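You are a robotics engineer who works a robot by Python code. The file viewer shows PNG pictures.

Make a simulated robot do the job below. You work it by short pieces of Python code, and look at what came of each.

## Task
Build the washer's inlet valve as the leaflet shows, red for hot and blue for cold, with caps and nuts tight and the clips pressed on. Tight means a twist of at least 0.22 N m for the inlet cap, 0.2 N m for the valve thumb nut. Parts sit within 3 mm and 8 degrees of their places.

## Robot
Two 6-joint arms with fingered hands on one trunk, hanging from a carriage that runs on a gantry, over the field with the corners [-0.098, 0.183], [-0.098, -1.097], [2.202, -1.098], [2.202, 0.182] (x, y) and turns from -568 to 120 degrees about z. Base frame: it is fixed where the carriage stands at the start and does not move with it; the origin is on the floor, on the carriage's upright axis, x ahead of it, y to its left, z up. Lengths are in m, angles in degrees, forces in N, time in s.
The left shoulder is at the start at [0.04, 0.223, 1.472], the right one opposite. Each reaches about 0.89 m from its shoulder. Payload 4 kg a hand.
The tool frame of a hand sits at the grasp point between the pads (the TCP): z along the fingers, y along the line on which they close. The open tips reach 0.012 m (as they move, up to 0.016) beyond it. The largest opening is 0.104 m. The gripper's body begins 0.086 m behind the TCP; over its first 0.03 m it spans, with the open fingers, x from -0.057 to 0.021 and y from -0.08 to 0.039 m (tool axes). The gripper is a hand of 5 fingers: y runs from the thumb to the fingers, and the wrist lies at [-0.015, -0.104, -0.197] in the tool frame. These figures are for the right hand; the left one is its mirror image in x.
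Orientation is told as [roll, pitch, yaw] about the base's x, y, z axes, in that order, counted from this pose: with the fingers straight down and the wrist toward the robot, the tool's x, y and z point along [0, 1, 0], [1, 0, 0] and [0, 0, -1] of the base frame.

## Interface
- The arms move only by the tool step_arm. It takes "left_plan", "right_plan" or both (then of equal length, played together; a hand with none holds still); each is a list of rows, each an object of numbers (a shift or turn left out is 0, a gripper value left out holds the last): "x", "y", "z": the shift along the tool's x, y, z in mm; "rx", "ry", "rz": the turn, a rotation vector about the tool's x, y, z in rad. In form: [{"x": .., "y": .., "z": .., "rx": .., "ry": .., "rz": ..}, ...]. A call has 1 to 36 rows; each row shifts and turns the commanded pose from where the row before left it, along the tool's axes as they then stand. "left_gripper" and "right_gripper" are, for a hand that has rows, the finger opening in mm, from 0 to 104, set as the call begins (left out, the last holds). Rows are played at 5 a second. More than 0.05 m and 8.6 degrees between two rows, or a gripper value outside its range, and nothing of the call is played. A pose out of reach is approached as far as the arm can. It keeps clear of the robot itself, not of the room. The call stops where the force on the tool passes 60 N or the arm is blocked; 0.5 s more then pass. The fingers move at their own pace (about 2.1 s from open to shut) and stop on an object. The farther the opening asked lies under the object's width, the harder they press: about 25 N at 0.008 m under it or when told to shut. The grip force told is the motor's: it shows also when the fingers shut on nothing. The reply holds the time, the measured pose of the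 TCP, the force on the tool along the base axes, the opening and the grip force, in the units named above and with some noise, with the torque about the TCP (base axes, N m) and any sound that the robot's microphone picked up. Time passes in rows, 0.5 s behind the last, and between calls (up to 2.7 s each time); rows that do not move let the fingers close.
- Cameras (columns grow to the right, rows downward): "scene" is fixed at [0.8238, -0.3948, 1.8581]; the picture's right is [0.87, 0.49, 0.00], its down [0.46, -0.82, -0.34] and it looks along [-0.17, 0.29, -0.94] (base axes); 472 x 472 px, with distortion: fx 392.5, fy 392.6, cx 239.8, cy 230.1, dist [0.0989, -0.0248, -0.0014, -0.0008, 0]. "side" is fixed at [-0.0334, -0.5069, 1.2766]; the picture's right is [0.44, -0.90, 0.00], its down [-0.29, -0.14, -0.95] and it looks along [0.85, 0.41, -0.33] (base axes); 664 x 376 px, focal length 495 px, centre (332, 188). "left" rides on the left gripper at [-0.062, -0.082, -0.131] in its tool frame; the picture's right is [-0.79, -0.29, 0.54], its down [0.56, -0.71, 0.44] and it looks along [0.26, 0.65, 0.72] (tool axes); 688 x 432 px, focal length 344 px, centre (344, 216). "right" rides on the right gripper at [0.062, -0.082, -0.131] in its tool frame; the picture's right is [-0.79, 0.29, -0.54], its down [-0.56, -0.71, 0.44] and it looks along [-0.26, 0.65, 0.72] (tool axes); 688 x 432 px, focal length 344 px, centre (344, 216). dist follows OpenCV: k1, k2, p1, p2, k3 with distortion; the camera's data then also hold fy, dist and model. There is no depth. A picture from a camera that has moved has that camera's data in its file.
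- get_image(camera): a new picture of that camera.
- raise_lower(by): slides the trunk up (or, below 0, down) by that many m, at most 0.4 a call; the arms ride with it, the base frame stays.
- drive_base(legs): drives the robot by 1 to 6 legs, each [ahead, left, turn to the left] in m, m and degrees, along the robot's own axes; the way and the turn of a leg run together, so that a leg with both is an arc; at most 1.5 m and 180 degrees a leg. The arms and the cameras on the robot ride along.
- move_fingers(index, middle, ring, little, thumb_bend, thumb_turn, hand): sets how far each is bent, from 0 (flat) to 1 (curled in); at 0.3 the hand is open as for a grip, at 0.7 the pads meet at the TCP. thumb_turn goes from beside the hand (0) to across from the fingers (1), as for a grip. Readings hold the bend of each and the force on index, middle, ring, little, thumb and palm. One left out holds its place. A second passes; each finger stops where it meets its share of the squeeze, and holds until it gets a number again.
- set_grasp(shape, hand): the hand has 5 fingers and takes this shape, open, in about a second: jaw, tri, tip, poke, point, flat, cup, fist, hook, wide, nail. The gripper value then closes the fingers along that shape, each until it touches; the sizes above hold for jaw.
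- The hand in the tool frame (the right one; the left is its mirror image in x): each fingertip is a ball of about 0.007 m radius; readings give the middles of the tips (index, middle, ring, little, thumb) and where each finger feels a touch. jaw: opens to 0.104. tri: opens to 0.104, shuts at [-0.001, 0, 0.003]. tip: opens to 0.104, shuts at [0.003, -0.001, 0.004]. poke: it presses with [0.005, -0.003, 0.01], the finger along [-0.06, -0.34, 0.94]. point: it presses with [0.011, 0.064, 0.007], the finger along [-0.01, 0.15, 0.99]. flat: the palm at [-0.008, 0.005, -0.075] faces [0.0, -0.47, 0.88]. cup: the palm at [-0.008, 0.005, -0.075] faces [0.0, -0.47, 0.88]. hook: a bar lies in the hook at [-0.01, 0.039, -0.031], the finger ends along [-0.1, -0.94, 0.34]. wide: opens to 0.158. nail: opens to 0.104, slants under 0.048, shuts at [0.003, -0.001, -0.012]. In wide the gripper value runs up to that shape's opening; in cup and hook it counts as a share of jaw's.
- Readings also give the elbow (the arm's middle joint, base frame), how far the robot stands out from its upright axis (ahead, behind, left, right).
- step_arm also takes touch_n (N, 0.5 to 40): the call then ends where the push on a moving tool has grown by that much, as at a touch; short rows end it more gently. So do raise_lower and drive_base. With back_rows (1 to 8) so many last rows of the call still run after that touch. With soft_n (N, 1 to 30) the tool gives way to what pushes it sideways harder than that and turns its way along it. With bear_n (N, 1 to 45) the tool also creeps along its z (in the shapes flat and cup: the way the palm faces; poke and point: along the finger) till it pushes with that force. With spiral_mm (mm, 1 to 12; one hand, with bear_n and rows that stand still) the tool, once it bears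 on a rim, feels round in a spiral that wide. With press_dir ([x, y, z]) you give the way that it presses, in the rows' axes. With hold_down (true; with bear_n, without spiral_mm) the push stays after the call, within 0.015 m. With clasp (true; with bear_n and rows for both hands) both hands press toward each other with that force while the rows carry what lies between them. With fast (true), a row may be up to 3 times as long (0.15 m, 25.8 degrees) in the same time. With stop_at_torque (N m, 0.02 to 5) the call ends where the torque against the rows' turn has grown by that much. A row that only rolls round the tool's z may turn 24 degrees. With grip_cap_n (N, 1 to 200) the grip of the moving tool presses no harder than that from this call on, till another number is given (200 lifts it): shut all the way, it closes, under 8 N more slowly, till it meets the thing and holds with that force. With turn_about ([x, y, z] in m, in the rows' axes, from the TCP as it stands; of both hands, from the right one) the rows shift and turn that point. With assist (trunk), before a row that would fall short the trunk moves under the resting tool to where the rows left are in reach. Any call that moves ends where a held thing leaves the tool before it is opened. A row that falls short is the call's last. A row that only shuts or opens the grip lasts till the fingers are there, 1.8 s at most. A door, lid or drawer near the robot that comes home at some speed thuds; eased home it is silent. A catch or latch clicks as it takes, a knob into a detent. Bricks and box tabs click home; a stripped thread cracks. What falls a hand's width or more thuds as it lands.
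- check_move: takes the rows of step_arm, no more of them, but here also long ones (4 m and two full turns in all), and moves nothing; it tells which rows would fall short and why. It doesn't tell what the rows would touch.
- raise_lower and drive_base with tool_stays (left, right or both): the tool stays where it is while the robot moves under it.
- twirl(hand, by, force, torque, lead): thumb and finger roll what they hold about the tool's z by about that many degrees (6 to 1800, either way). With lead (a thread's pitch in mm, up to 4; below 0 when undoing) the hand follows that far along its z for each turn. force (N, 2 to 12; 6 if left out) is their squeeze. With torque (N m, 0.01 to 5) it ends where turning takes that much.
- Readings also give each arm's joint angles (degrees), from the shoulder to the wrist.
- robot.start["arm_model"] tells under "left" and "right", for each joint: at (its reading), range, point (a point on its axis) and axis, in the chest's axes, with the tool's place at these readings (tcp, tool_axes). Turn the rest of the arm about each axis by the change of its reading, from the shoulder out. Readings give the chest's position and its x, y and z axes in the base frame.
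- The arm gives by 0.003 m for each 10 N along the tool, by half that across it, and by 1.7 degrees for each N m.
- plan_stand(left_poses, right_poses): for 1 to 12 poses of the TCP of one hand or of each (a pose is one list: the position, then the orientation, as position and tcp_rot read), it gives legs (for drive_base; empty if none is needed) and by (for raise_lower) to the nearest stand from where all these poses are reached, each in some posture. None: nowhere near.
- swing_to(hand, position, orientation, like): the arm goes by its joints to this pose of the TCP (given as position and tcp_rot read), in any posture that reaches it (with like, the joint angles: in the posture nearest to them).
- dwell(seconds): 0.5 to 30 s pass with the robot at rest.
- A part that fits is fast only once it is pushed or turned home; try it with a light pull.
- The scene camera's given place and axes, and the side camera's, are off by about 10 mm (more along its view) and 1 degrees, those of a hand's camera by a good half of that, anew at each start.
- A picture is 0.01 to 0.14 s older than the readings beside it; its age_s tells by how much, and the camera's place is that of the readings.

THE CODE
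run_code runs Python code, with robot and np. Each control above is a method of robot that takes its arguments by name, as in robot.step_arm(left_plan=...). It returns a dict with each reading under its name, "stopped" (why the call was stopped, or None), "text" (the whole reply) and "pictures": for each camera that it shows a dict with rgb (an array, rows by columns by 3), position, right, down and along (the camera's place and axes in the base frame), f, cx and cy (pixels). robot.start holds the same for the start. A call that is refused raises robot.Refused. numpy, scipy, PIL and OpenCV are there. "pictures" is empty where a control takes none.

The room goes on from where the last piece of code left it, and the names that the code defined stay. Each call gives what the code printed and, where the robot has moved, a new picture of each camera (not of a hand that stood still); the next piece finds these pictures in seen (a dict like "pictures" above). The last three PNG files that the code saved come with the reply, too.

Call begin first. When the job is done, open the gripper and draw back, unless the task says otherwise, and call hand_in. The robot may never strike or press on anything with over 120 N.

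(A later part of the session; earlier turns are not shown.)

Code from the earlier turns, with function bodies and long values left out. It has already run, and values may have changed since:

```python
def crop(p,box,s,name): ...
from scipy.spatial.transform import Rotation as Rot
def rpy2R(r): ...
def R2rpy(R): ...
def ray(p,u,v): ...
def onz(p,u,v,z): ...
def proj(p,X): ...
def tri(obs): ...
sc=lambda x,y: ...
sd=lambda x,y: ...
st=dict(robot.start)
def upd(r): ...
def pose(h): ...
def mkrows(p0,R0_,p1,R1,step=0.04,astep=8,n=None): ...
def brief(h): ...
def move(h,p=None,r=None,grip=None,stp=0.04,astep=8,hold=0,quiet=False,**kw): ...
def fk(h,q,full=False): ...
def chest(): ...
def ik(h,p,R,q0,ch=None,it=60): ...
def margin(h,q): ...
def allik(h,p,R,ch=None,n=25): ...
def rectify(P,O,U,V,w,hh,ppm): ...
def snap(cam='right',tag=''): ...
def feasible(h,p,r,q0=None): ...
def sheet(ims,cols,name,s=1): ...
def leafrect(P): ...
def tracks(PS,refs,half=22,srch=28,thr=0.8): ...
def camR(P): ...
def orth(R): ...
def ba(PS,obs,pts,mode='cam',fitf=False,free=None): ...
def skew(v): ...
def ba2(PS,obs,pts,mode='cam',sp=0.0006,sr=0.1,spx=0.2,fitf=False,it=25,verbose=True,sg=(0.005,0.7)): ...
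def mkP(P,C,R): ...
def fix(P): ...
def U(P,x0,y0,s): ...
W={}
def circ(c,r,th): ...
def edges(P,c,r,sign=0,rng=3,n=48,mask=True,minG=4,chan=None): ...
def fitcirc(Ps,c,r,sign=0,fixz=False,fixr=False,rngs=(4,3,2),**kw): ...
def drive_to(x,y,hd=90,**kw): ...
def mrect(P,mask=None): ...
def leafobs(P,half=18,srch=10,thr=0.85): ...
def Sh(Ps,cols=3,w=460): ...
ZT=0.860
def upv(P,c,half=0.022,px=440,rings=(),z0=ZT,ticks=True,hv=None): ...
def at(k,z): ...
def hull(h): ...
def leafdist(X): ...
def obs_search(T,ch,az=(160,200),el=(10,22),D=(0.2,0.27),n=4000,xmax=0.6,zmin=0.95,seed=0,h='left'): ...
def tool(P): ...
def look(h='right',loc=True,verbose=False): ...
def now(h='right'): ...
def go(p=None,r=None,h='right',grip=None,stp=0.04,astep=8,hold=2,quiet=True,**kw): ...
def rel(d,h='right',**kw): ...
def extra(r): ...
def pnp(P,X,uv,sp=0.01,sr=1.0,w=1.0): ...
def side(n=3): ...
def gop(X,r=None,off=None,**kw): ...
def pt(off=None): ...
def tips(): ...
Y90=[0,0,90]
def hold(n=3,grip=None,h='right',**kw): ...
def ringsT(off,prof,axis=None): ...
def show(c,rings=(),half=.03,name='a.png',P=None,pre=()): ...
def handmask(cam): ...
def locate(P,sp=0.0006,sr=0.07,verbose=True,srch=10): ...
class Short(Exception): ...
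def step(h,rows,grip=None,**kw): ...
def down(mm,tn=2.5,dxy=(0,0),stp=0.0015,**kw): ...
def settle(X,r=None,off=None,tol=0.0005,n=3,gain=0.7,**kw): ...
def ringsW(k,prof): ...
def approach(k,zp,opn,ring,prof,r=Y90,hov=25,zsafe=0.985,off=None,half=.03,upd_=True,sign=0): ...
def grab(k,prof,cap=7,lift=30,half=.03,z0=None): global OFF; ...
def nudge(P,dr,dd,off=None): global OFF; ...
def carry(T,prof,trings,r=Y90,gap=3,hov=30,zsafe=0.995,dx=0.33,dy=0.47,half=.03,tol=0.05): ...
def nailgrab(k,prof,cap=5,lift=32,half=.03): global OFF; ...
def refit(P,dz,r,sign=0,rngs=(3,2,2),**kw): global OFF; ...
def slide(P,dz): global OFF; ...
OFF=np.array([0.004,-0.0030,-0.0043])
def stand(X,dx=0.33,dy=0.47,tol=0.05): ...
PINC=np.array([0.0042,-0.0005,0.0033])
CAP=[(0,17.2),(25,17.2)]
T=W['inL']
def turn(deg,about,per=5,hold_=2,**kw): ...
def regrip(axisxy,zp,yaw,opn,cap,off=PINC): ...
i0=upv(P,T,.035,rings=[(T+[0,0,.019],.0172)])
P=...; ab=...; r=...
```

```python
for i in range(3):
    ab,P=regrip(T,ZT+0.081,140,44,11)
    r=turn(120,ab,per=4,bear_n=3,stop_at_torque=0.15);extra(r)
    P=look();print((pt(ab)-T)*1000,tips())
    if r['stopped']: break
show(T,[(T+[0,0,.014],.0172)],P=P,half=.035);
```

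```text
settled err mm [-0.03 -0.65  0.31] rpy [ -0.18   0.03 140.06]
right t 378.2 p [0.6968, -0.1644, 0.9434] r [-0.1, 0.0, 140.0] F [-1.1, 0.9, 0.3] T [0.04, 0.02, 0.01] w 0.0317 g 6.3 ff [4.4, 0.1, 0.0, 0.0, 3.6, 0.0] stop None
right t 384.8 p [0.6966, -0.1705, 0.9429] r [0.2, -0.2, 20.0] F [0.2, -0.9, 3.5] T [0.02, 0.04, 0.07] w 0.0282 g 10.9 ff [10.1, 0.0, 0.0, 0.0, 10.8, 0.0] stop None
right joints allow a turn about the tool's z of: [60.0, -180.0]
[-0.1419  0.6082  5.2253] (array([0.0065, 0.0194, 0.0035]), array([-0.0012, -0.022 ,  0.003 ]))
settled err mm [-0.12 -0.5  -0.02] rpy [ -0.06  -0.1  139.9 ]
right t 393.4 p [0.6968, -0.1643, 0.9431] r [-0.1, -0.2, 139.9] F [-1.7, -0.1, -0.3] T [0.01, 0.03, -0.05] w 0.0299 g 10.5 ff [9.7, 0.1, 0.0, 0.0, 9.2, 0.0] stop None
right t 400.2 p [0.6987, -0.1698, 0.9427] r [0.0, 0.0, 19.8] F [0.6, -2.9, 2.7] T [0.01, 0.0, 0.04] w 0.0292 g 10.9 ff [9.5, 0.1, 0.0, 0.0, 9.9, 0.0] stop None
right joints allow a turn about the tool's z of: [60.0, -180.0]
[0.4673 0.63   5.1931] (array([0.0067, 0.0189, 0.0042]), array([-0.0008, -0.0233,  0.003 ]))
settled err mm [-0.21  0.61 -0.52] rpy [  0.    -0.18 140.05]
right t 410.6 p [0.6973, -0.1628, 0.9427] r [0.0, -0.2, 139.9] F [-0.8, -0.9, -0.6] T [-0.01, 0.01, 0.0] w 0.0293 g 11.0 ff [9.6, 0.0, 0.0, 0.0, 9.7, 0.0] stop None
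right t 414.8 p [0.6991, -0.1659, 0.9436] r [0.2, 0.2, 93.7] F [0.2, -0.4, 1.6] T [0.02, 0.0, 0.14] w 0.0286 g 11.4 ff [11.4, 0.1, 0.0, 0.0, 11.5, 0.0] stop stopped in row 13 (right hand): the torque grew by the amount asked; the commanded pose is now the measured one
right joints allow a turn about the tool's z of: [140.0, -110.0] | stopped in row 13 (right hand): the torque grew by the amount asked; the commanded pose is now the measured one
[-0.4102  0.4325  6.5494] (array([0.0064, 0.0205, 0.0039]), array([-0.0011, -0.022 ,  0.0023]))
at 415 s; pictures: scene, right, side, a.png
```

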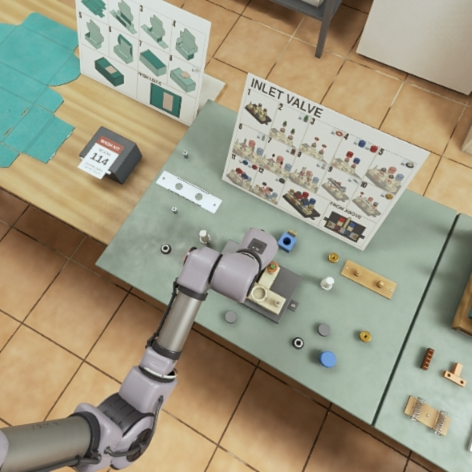

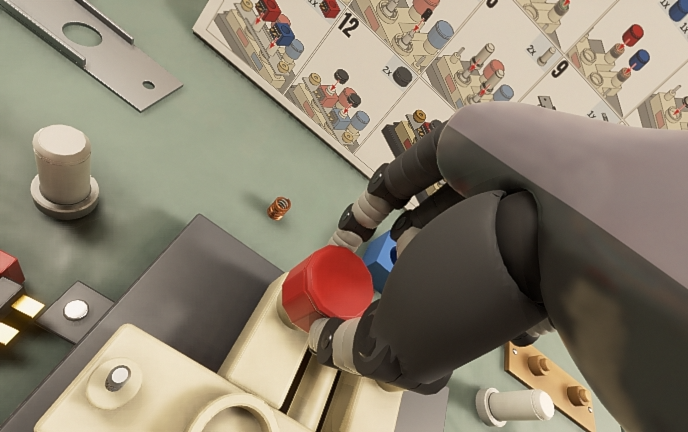

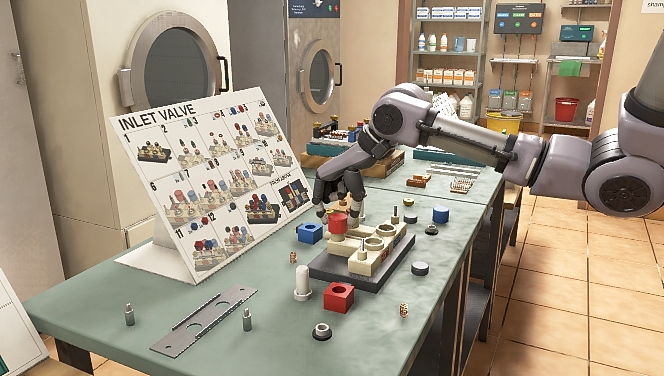

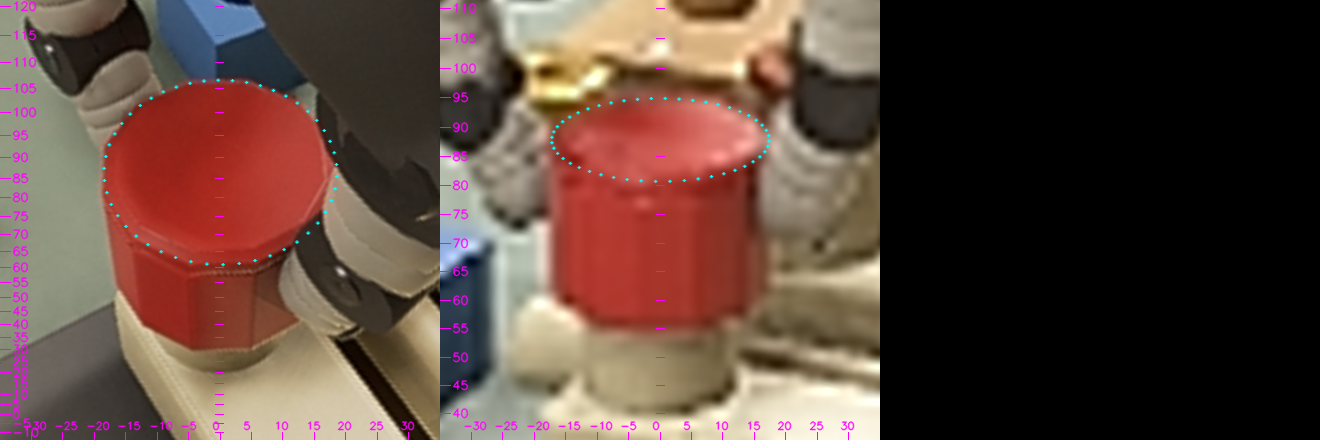

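```python
def torq(ab,n=4):
    v=[]
    for i in range(n):
        r=upd(robot.dwell(seconds=0.5))
        d=pose('right')[1]@ab
        v.append((np.array(r['right_wrist_torque'])-np.cross(d,r['right_ft_force']))[2])
        for l in r['text'].split('\n'):
            if any(w in l for w in('sound','click','thud','crack','heard')): print('NOTE',l)
    return float(np.mean(v))
def tighten(ab,target,cap=20,inc=1.5,nmax=20):
    hold(4,0,grip_cap_n=cap);t=torq(ab);print('start',round(t,3),st['right_gripper_force'],st['right_finger forces'])
    for i in range(nmax):
        if t>=target: break
        step('right',[{'rz':float(np.radians(inc/2))}]*2+[{'x':0}],turn_about=[float(ab[0]),float(ab[1]),0.0])
        t=torq(ab);print(st['right_tcp_rot'][2],round(t,3),st['right_ft_force'],st['right_finger forces'][::4],st['right_width'])
    return t
tighten(ab,0.29,nmax=8);P=look()
```

```text
start 0.146 19.7 [19.5, 0.0, 0.0, 0.1, 20.5, 0.0]
92.6 0.167 [0.8, -0.8, 1.4] [20.1, 20.7] 0.0254
91.2 0.172 [-0.6, 0.3, 0.6] [20.0, 20.7] 0.0254
89.5 0.198 [0.7, 0.1, 2.3] [20.6, 21.5] 0.0258
88.1 0.161 [0.9, 0.5, 0.9] [20.5, 20.5] 0.0253
86.7 0.213 [1.3, -0.1, 0.6] [20.8, 21.4] 0.0253
84.8 0.177 [1.5, 0.3, 0.6] [20.9, 20.6] 0.0253
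83.8 0.218 [-0.2, 0.3, 0.8] [21.0, 21.2] 0.0253
82.3 0.226 [0.4, -0.4, 0.2] [21.2, 21.1] 0.0253
at 439 s; pictures: scene, right, side
```

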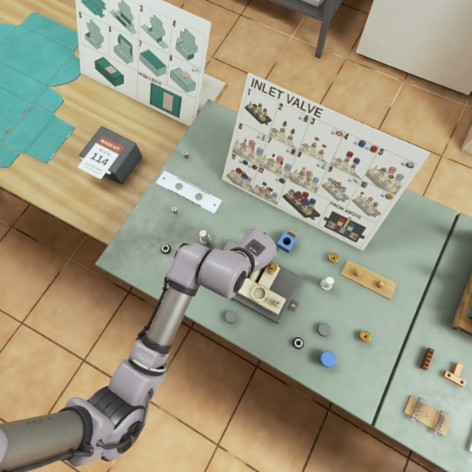

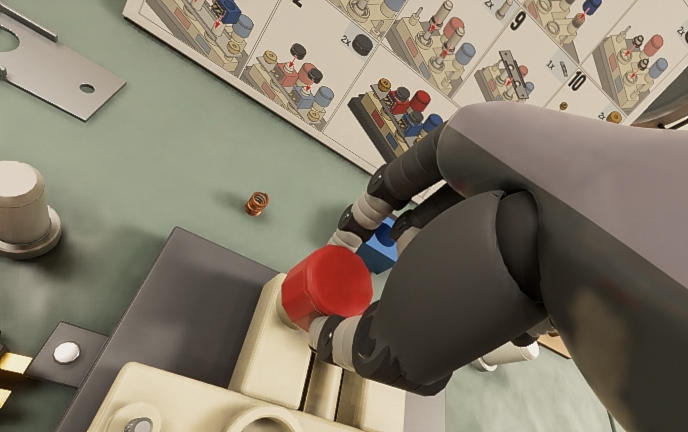

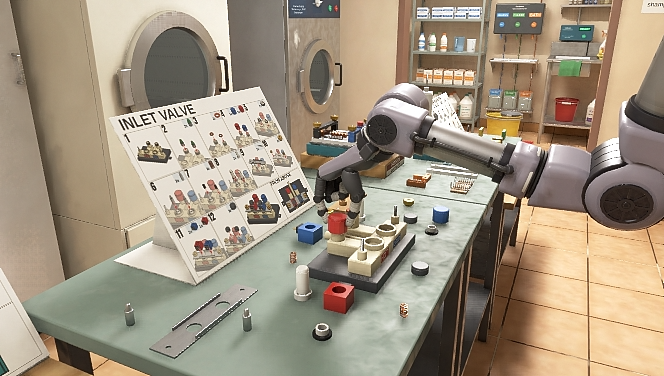

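```python
t=tighten(ab,0.30,inc=2.5,nmax=8);print(torq(ab,8));P=look()
```

```text
start 0.227 20.2 [21.1, 0.1, 0.0, 0.0, 21.0, 0.0]
79.3 0.223 [1.6, 0.7, 1.7] [20.6, 19.9] 0.0254
77.3 0.259 [-0.2, -0.2, -0.2] [20.5, 20.7] 0.0254
74.8 0.278 [-0.1, -0.5, 2.8] [21.0, 21.4] 0.0251
72.1 0.317 [-0.1, 0.5, 0.5] [22.0, 21.9] 0.0252
0.30829754863215963
at 457 s; pictures: scene, right, side
```

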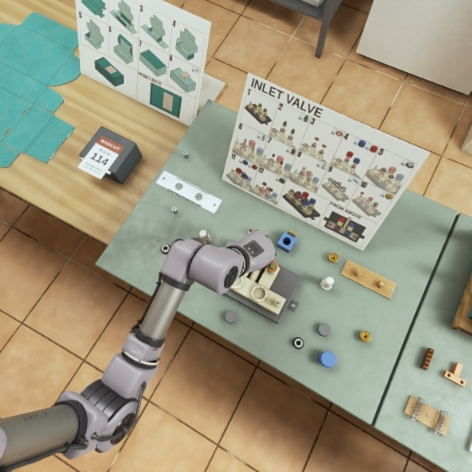

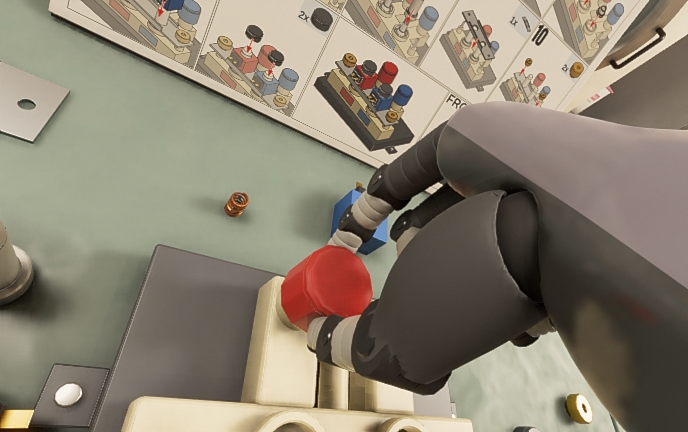

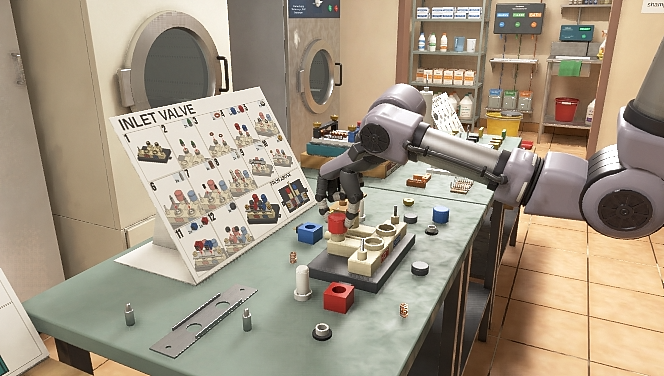

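```python
hold(5,46);print('zero',torq(ab,8));look();rel([0,0,45],stp=0.012);go(None,Y90);P=look()
show(T,[(T+[0,0,.014],.0172)],P=P,half=.035,name='c.png')
stand(W['capB'],dx=0.345,dy=0.46);look()
approach('capB',17.5,48,(25,17.2),CAP,off=PINC,half=.035);brief('right')
```

```text
zero -0.004208044213072859
base [0.3352, -0.7446, 1.4146] None
base [0.6194, -0.7446, 1.4145] None
fit shift [-0.22  0.49  0.  ] res 0.28
settled err mm [0.28 0.45 0.48] rpy [-0.18  0.07 90.13]
settled err mm [-0.1  -0.38  0.36] rpy [-0.13  0.11 90.13]
(array([0.0085, 0.03  , 0.0052]), array([-0.0004, -0.0321,  0.0024]))
right t 478.3 p [0.9711, -0.2861, 0.881] r [-0.2, 0.1, 90.2] F [-0.7, 0.5, 0.4] T [-0.03, -0.03, -0.01] w 0.0473 g 0.0 ff [0.0, 0.0, 0.0, 0.0, 0.1, 0.0] stop None
at 478 s; pictures: scene, right, left, side, c.png, a.png
```

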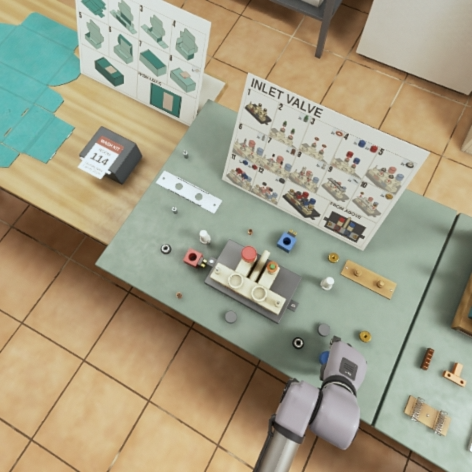

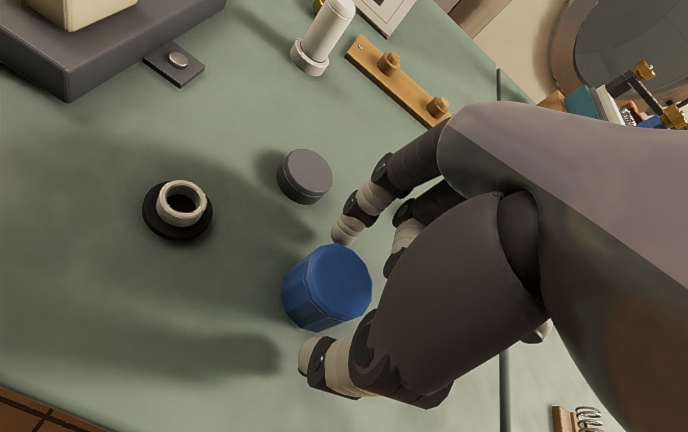

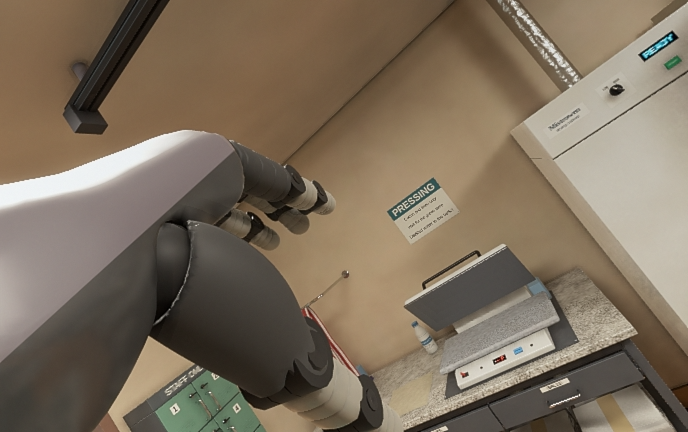

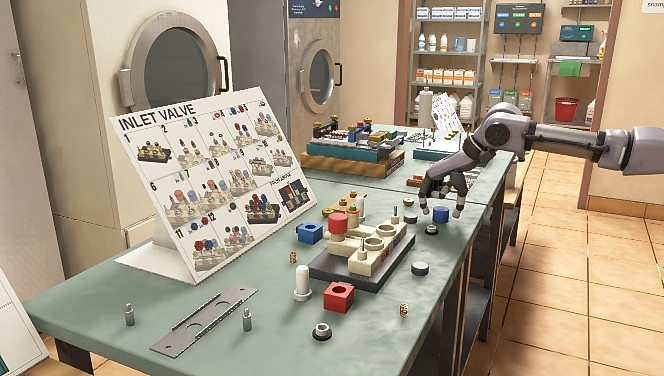

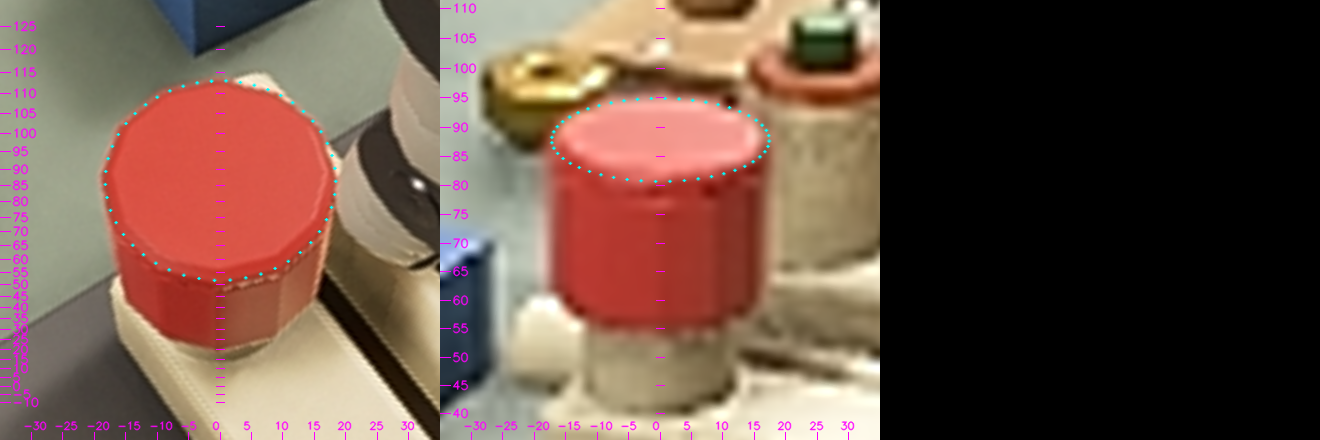

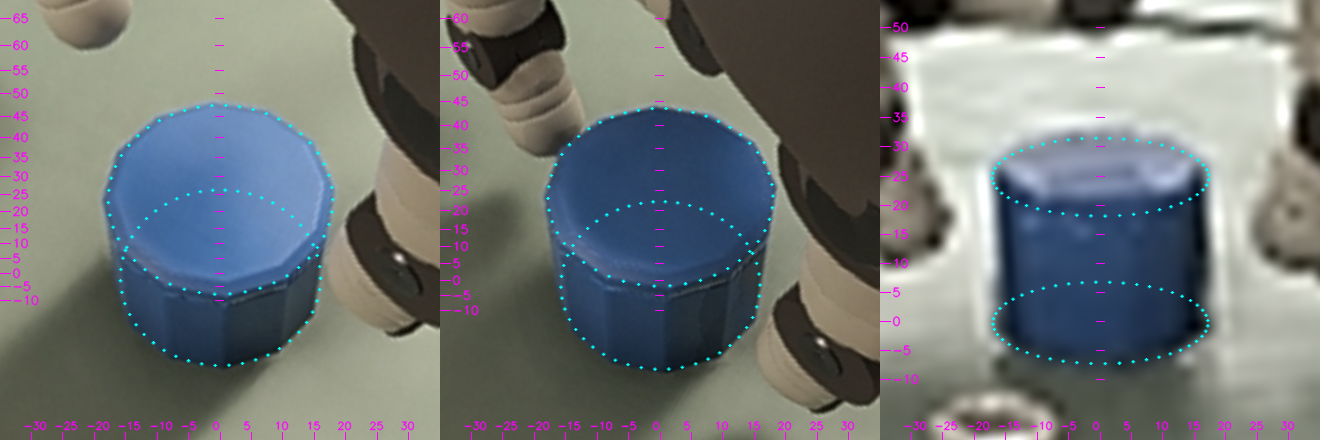

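```python
P=grab('capB',CAP,cap=10,half=.035)
refit(P,25,17.2)
T=W['inR']+[0,0,.012]
P=carry(T,CAP,[(W['inR']+[0,0,.003],.0128),(T,.0053)],zsafe=0.995,dx=0.36,dy=0.50,half=.035,gap=-6,hov=15)
```

```text
right t 480.3 p [0.9711, -0.2861, 0.881] r [-0.2, 0.1, 90.2] F [-0.3, 0.7, 0.0] T [0.01, 0.02, -0.01] w 0.027 g 9.7 ff [9.1, 0.0, 0.0, 0.0, 9.2, 0.1] stop None
(array([0.007 , 0.0199, 0.0043]), array([-0.0017, -0.0214,  0.0033])) ['right_touch: [[0.0062, 0.0167, 0.0039], -, -, -, [0.002, -0.0169, 0.0027]]']
OFF [ 0.0041 -0.0001  0.0212]
right t 481.6 p [0.9714, -0.2845, 0.9107] r [-0.3, 0.1, 90.2] F [-1.1, -0.8, 0.8] T [0.03, -0.01, -0.03] w 0.027 g 10.2 ff [9.3, 0.1, 0.0, 0.0, 9.2, 0.0] stop None
refit [ 0.17  0.36 -0.  ] 0.43
OFF [0.004  0.0003 0.0212]
base [0.3982, -0.7453, 1.414] None
base [0.399, -0.6678, 1.4143] None
loc n 61 2 d [-0.06  0.63 -0.4 ] [-0.03 -0.01  0.01]
settled err mm [-0.12 -0.59  0.11] rpy [ 0.04 -0.14 89.81]
settled err mm [ 0.44 -0.32 -0.07] rpy [ 0.03 -0.12 89.81]
right t 492.1 p [0.7638, -0.1683, 0.9629] r [0.1, -0.1, 89.8] F [0.7, -0.3, -0.2] T [0.01, 0.02, 0.02] w 0.0278 g 10.0 ff [9.0, 0.1, 0.1, 0.1, 9.0, 0.0] stop None
at 492 s; pictures: scene, right, left, side, b.png, a.png
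```

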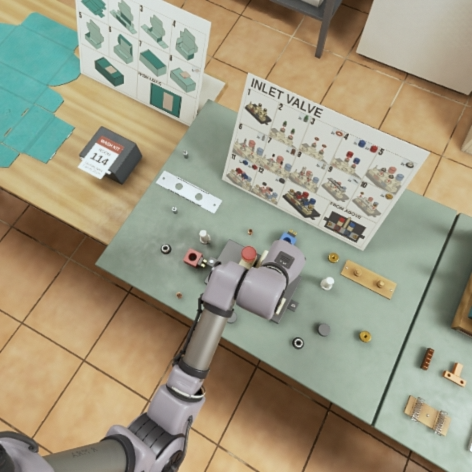

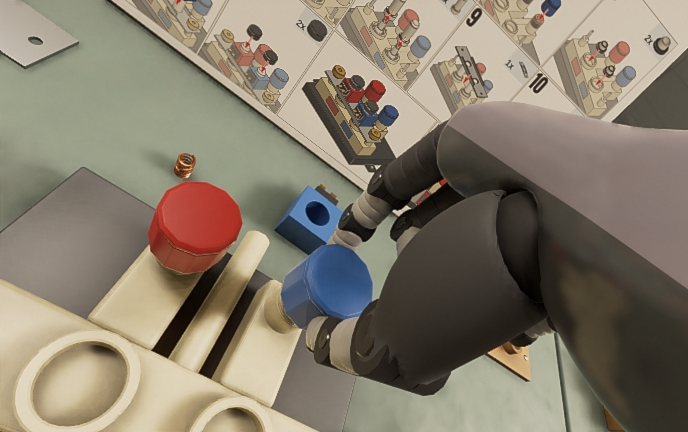

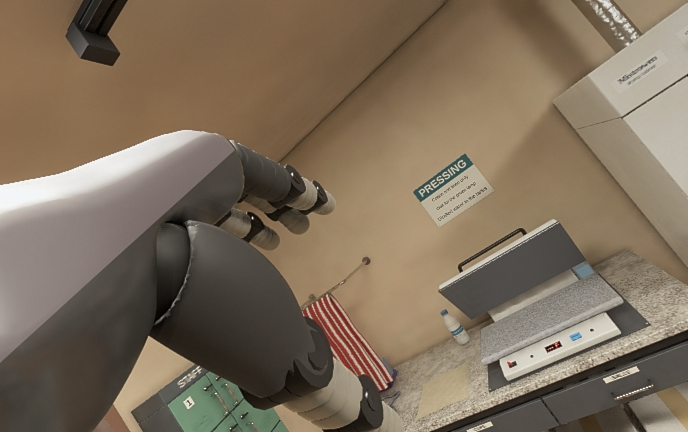

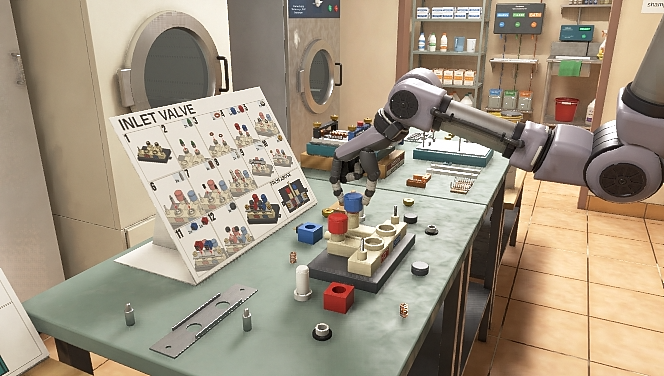

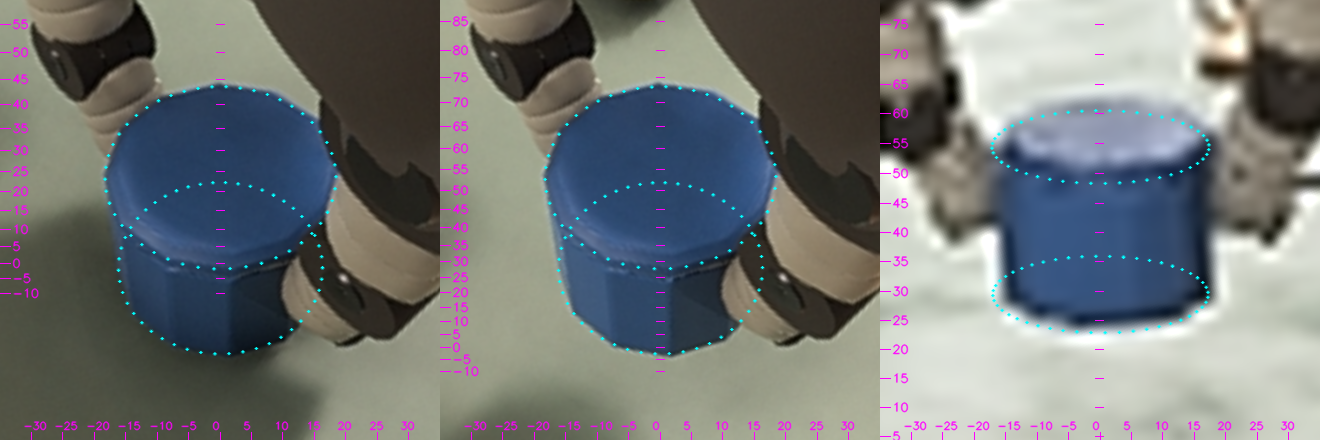

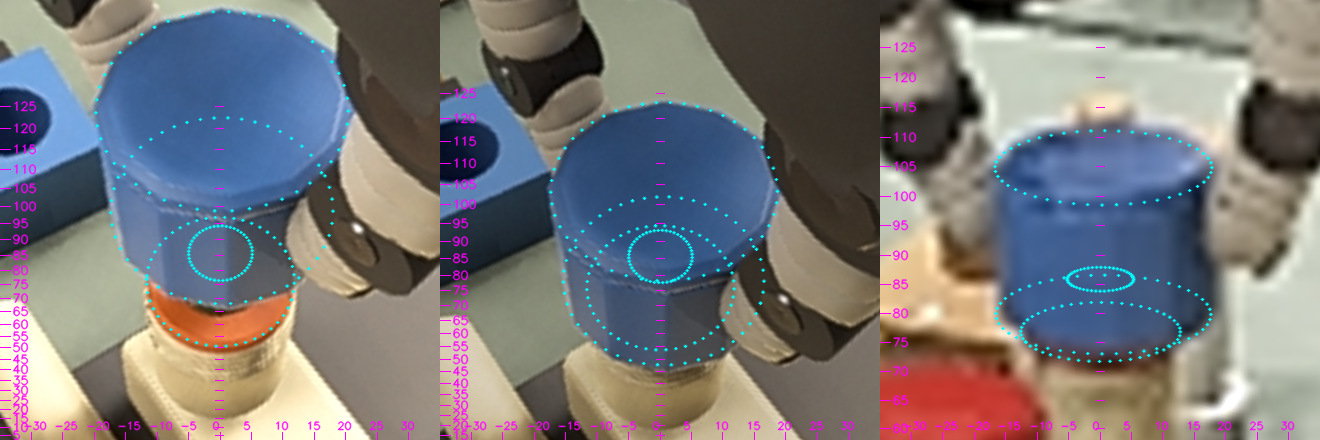

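```python
T=W['inR']
r=down(18,tn=2.5,stp=0.001,dxy=(-0.3,0.3));P=look();d=(pt(OFF)-T)*1000;print(d)
i0=upv(side(),T,.035,rings=ringsT(OFF,CAP))
if d[2]<-4:
    r=turn(60,OFF,bear_n=3,stop_at_torque=0.15);tot=60
    for i in range(2):
        if r['stopped']: break
        ab,P=regrip(T,ZT+0.085,140,44,11)
        r=turn(110,ab,per=4,bear_n=3,stop_at_torque=0.15);tot+=110
    P=look()
show(T,[(T+[0,0,.0185],.0172)],P=P,half=.035,pre=[i0]);
```

```text
right t 495.4 p [0.7634, -0.1676, 0.9496] r [0.2, -0.1, 89.8] F [-1.0, 2.2, -0.7] T [0.04, 0.02, 0.01] w 0.0289 g 10.0 ff [10.8, 0.0, 0.1, 0.0, 8.2, 0.0] stop stopped in row 14 (right hand): the force on the tool changed by as much as was asked; the commanded pose now lies on the row's line, as far along as the tool got
[-0.0889  0.2096 -5.2536]
right t 498.4 p [0.7622, -0.1702, 0.9486] r [0.2, -0.2, 30.0] F [-0.7, 1.4, 3.7] T [-0.01, 0.01, 0.07] w 0.0301 g 9.7 ff [10.0, 0.0, 0.1, 0.1, 9.7, 0.0] stop None
settled err mm [-0.6   0.19  0.13] rpy [  0.35  -0.1  140.21]
right t 507.9 p [0.7611, -0.1643, 0.9477] r [0.5, -0.2, 140.2] F [0.2, -0.8, 0.2] T [0.01, 0.04, -0.02] w 0.0293 g 11.4 ff [9.3, 0.1, 0.1, 0.0, 9.9, 0.0] stop None
right t 514.1 p [0.762, -0.1694, 0.9474] r [-0.2, 0.0, 30.4] F [-0.8, -1.5, 2.6] T [-0.02, 0.01, 0.01] w 0.029 g 11.0 ff [9.4, 0.1, 0.0, 0.0, 10.9, 0.2] stop None
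settled err mm [-0.66  0.25  0.32] rpy [  0.11   0.23 139.65]
right t 523.2 p [0.7616, -0.1628, 0.9487] r [0.2, 0.3, 139.8] F [-1.2, 0.2, -0.4] T [0.0, 0.0, -0.01] w 0.0302 g 10.7 ff [9.4, 0.0, 0.0, 0.0, 8.3, 0.0] stop None
right t 529.4 p [0.7627, -0.1698, 0.9457] r [-0.3, -0.1, 29.6] F [1.1, -3.8, 1.5] T [0.03, 0.0, 0.06] w 0.0294 g 11.3 ff [9.4, 0.0, 0.0, 0.0, 11.0, 0.0] stop None
at 529 s; pictures: scene, right, side, a.png
```

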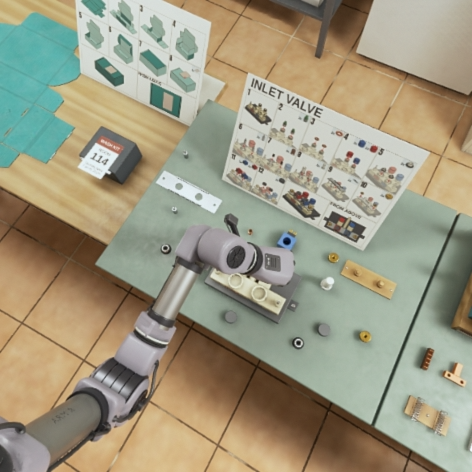

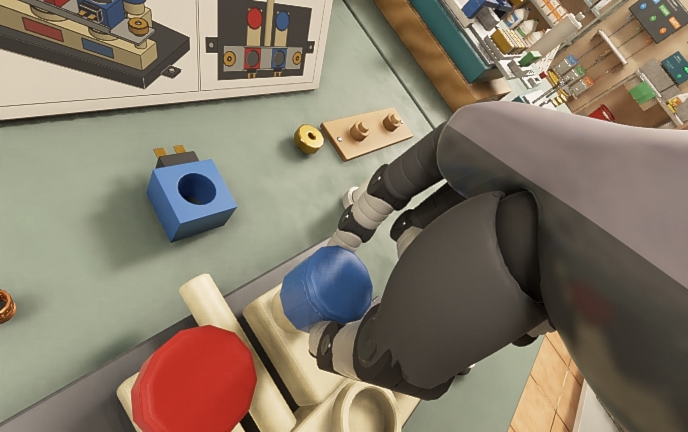

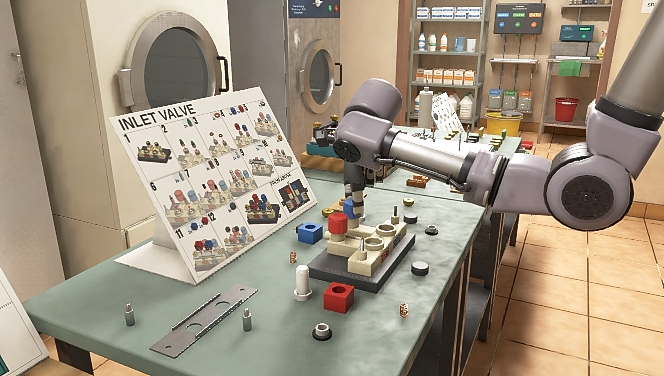

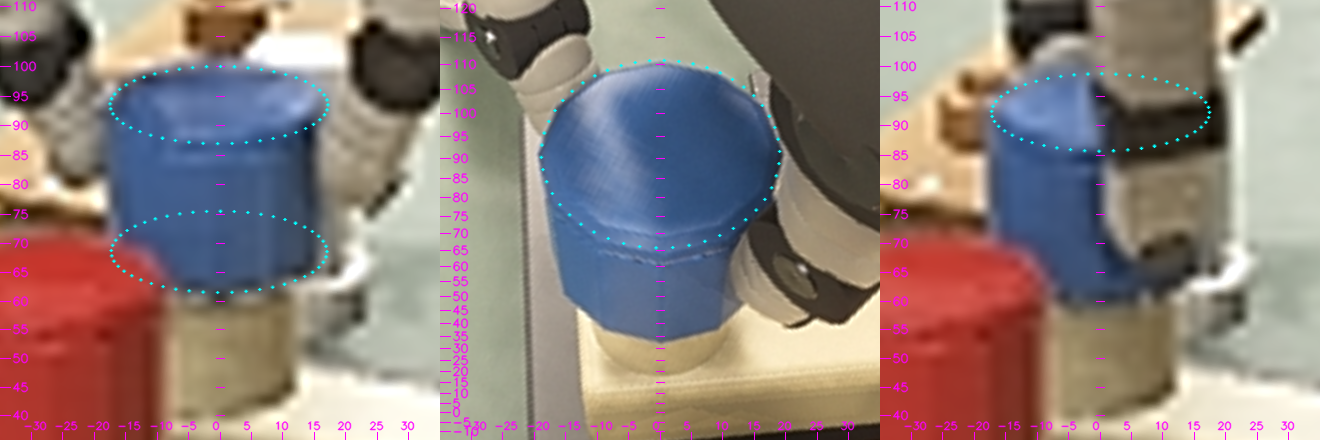

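```python
for i in range(9):
    ab,P=regrip(T,ZT+0.0865-tot/360*0.002,140,44,11)
    r=turn(110,ab,per=4,bear_n=3,stop_at_torque=0.15);tot+=140-st['right_tcp_rot'][2]
    if r['stopped']: break
print(tot);P=look()
show(T,[(T+[0,0,.014],.0172)],P=P,half=.035);
```

```text
settled err mm [-0.1   0.28 -0.05] rpy [  0.19  -0.15 139.93]
right t 538.0 p [0.7615, -0.163, 0.9478] r [0.1, -0.2, 139.8] F [-1.1, 1.1, -0.2] T [0.04, -0.01, -0.05] w 0.0273 g 10.7 ff [10.8, 0.0, 0.0, 0.1, 9.6, 0.1] stop None
right t 544.2 p [0.7629, -0.1704, 0.9454] r [-0.5, 0.0, 29.8] F [-0.4, -1.5, 3.3] T [0.03, -0.04, 0.03] w 0.0269 g 10.9 ff [10.8, 0.0, 0.0, 0.0, 12.1, 0.0] stop None
settled err mm [-0.15 -0.22 -0.14] rpy [  0.36   0.1  140.  ]
right t 553.7 p [0.7609, -0.1637, 0.9464] r [0.4, 0.0, 140.0] F [-1.7, 0.1, 0.2] T [0.0, 0.03, -0.05] w 0.03 g 11.0 ff [10.1, 0.1, 0.0, 0.1, 8.9, 0.0] stop None
right t 559.9 p [0.7629, -0.1706, 0.9466] r [-0.2, 0.2, 30.2] F [-0.1, -2.0, 3.0] T [-0.04, 0.05, 0.06] w 0.0283 g 10.7 ff [9.4, 0.0, 0.0, 0.0, 10.5, 0.0] stop None
settled err mm [-0.01  0.05 -0.33] rpy [  0.24   0.03 139.78]
right t 568.8 p [0.7609, -0.1641, 0.945] r [0.3, 0.1, 139.8] F [-0.4, -1.3, 0.1] T [0.03, -0.02, 0.01] w 0.0306 g 11.4 ff [10.5, 0.1, 0.0, 0.0, 9.4, 0.0] stop None
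right t 575.2 p [0.7617, -0.169, 0.9441] r [-0.1, 0.1, 29.7] F [-0.4, -1.8, 4.1] T [-0.01, -0.01, 0.05] w 0.0298 g 11.3 ff [9.9, 0.1, 0.0, 0.0, 11.1, 0.0] stop None
settled err mm [ 0.03  0.08 -0.28] rpy [  0.26   0.29 139.71]
right t 584.6 p [0.761, -0.1626, 0.9465] r [0.3, 0.3, 139.7] F [0.1, -0.5, 1.2] T [0.0, 0.03, -0.03] w 0.0299 g 10.6 ff [9.4, 0.0, 0.1, 0.0, 9.3, 0.1] stop None
right t 590.8 p [0.7631, -0.1708, 0.9441] r [-0.3, 0.2, 30.0] F [-0.7, -0.6, 2.8] T [-0.01, 0.03, 0.06] w 0.0288 g 10.8 ff [9.7, 0.1, 0.1, 0.0, 10.8, 0.0] stop None
settled err mm [-0.05  0.19 -0.06] rpy [  0.08   0.03 139.47]
right t 600.5 p [0.7618, -0.163, 0.9459] r [0.1, 0.1, 139.5] F [0.3, 0.2, 0.0] T [-0.01, 0.01, -0.01] w 0.0317 g 5.1 ff [4.1, 0.0, 0.1, 0.1, 4.8, 0.1] stop None
right t 606.7 p [0.7627, -0.1713, 0.9435] r [0.0, 0.1, 29.9] F [0.6, -2.3, 2.6] T [-0.01, 0.02, 0.07] w 0.03 g 11.2 ff [9.0, 0.0, 0.0, 0.1, 9.7, 0.0] stop None
settled err mm [-0.23  0.29 -0.26] rpy [  0.2    0.21 139.73]
right t 615.9 p [0.7619, -0.1632, 0.9449] r [0.2, 0.2, 139.8] F [-1.6, -1.0, 0.2] T [0.03, 0.0, 0.01] w 0.0299 g 11.1 ff [9.6, 0.0, 0.0, 0.0, 9.1, 0.1] stop None
right t 622.2 p [0.7619, -0.1701, 0.944] r [-0.1, 0.1, 29.8] F [0.0, -2.0, 4.7] T [0.02, 0.03, 0.05] w 0.0294 g 10.5 ff [9.3, 0.0, 0.0, 0.0, 11.6, 0.0] stop None
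settled err mm [-0.59 -0.22 -0.45] rpy [  0.25   0.07 139.74]
right t 631.5 p [0.7595, -0.1641, 0.9442] r [0.3, 0.1, 139.7] F [-0.7, -0.8, 1.2] T [0.01, 0.03, -0.05] w 0.0293 g 11.1 ff [10.1, 0.1, 0.0, 0.0, 9.9, 0.0] stop None
right t 637.7 p [0.762, -0.1695, 0.9428] r [-0.6, 0.1, 29.7] F [0.3, -3.1, 3.9] T [0.0, 0.07, 0.03] w 0.0283 g 11.3 ff [10.1, 0.0, 0.1, 0.0, 11.4, 0.0] stop None
settled err mm [ 0.28 -0.13  0.07] rpy [  0.2    0.07 140.17]
right t 647.7 p [0.7604, -0.1629, 0.9431] r [0.3, 0.2, 140.2] F [0.4, 0.2, -0.1] T [0.04, 0.04, 0.02] w 0.0316 g 7.6 ff [6.1, 0.0, 0.0, 0.0, 5.7, 0.0] stop None
right t 651.6 p [0.7664, -0.1655, 0.9406] r [-0.3, 0.1, 93.7] F [4.3, 0.8, 2.5] T [-0.01, -0.01, 0.16] w 0.0316 g 10.6 ff [9.2, 0.0, 0.1, 0.0, 11.6, 0.1] stop stopped in row 13 (right hand): the torque grew by the amount asked; the commanded pose is now the measured one
1097.2
at 652 s; pictures: scene, right, side, a.png
```

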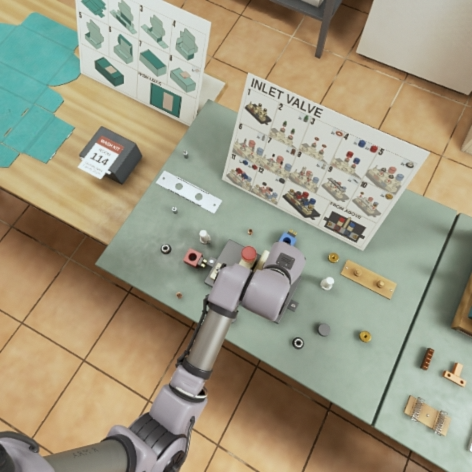

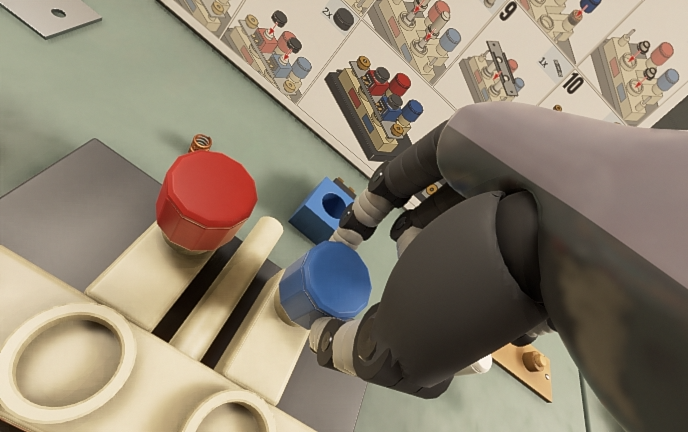

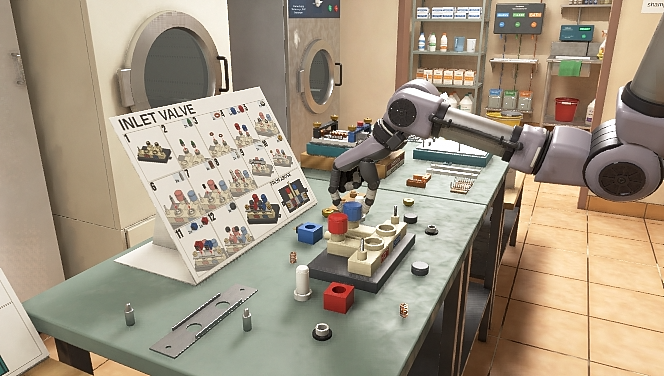

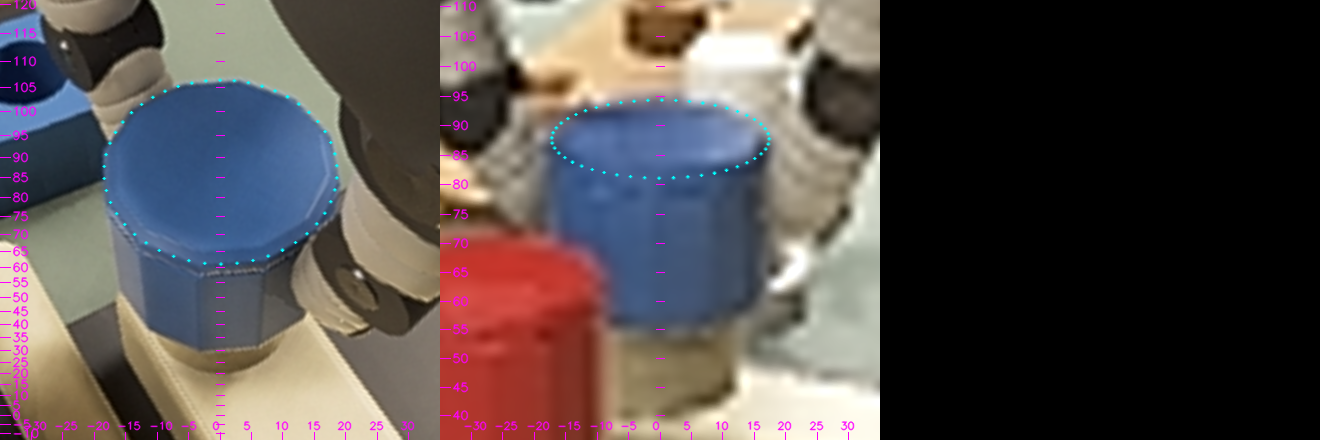

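```python
ab,P=regrip(T,ZT+0.0805,105,44,14)
t=tighten(ab,0.30,inc=3,nmax=18);print(torq(ab,8));P=look()
```

```text
settled err mm [ 0.15  0.77 -0.09] rpy [  0.08   0.32 104.97]
right t 658.5 p [0.7629, -0.165, 0.9438] r [0.0, 0.4, 105.1] F [-0.8, -0.6, -0.2] T [-0.02, 0.01, 0.0] w 0.0315 g 11.7 ff [9.5, 0.1, 0.0, 0.1, 8.8, 0.1] stop None
start -0.013 20.0 [19.1, 0.1, 0.0, 0.1, 16.6, 0.1]
102.3 0.021 [2.9, 1.6, -0.7] [17.4, 17.7] 0.0283
99.5 0.094 [3.5, 1.5, 0.4] [17.0, 19.2] 0.0275
96.5 0.189 [2.3, 1.2, 0.9] [17.4, 20.3] 0.0271
93.3 0.18 [2.7, 2.0, -0.5] [17.5, 20.3] 0.0271
90.7 0.18 [3.1, 1.6, 0.2] [17.2, 20.0] 0.0271
87.6 0.212 [4.6, 0.8, -0.4] [17.4, 21.8] 0.0273
84.8 0.22 [3.5, -0.3, -0.1] [17.1, 21.5] 0.0276
81.7 0.219 [5.1, 1.8, 0.1] [17.4, 20.9] 0.027
78.7 0.272 [3.9, 0.3, 0.0] [17.4, 21.6] 0.0273
75.8 0.272 [5.7, 0.1, 1.1] [17.1, 21.4] 0.0265
72.9 0.298 [6.2, -0.4, 0.2] [16.9, 22.3] 0.0265
69.6 0.323 [6.2, -0.9, 0.1] [16.5, 22.3] 0.0263
0.30438199379414144
at 699 s; pictures: scene, right, side
```

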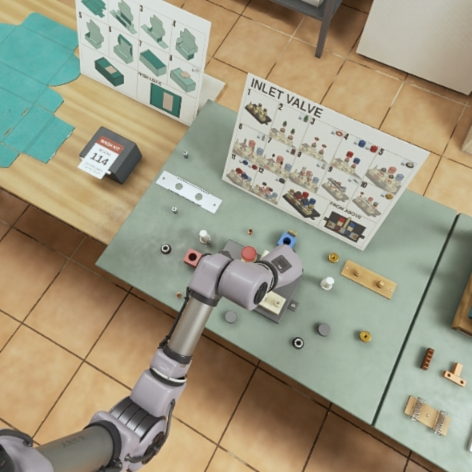

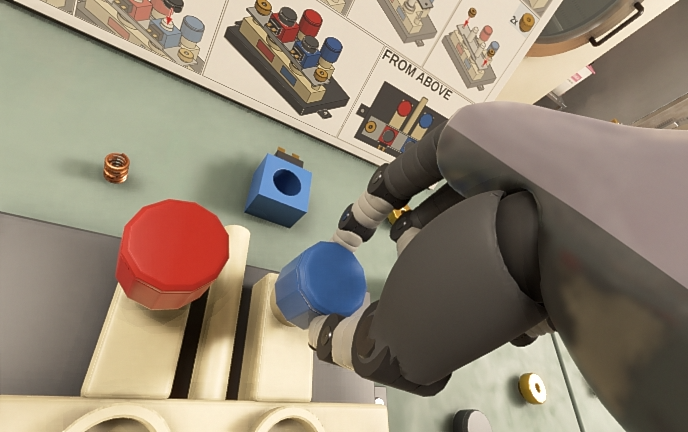

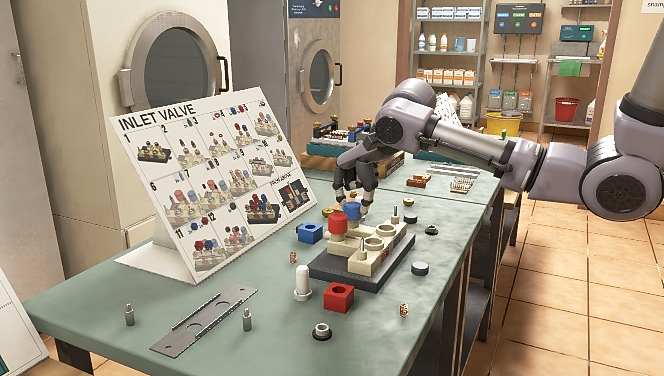

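```python
hold(5,46);look();rel([0,0,55],stp=0.012);go(None,Y90);P=look()
show(T,[(T+[0,0,.014],.0172)],P=P,half=.035,name='c.png')
pL,RL=pose('left');print(pL,st['left_joint angles'])
c,C=chest()
for a in(40,60,80,100):
    R=Rot.from_euler('z',a,degrees=True).as_matrix()@RL
    print(a,ik('left',pL+[-0.1,-0.2,-0.05],R,st['left_joint angles']))
```

```text
[0.0375 0.058  1.6609] [85.1, 7.7, 0.0, 75.0, -0.3, -70.2, -0.1]
40 (array([ 71.5951,   8.8017,   0.    , 106.4178, -39.5073, -90.4786,   2.5453]), 1.4635099607376642e-06)
60 (array([ 72.686 ,   2.8289,   0.    ,  92.3929, -65.7567, -84.6429,  13.1896]), 4.767608227532773e-07)
80 (array([ 76.1216,   2.2321,   0.    ,  74.7031, -85.9894, -88.4769,  28.404 ]), 7.270477387278556e-07)
100 (array([  83.4298,    4.0151,    0.    ,   51.842 ,  -99.6223, -100.1379,   43.0879]), 7.120275302466571e-07)
at 705 s; pictures: scene, right, side, c.png
```

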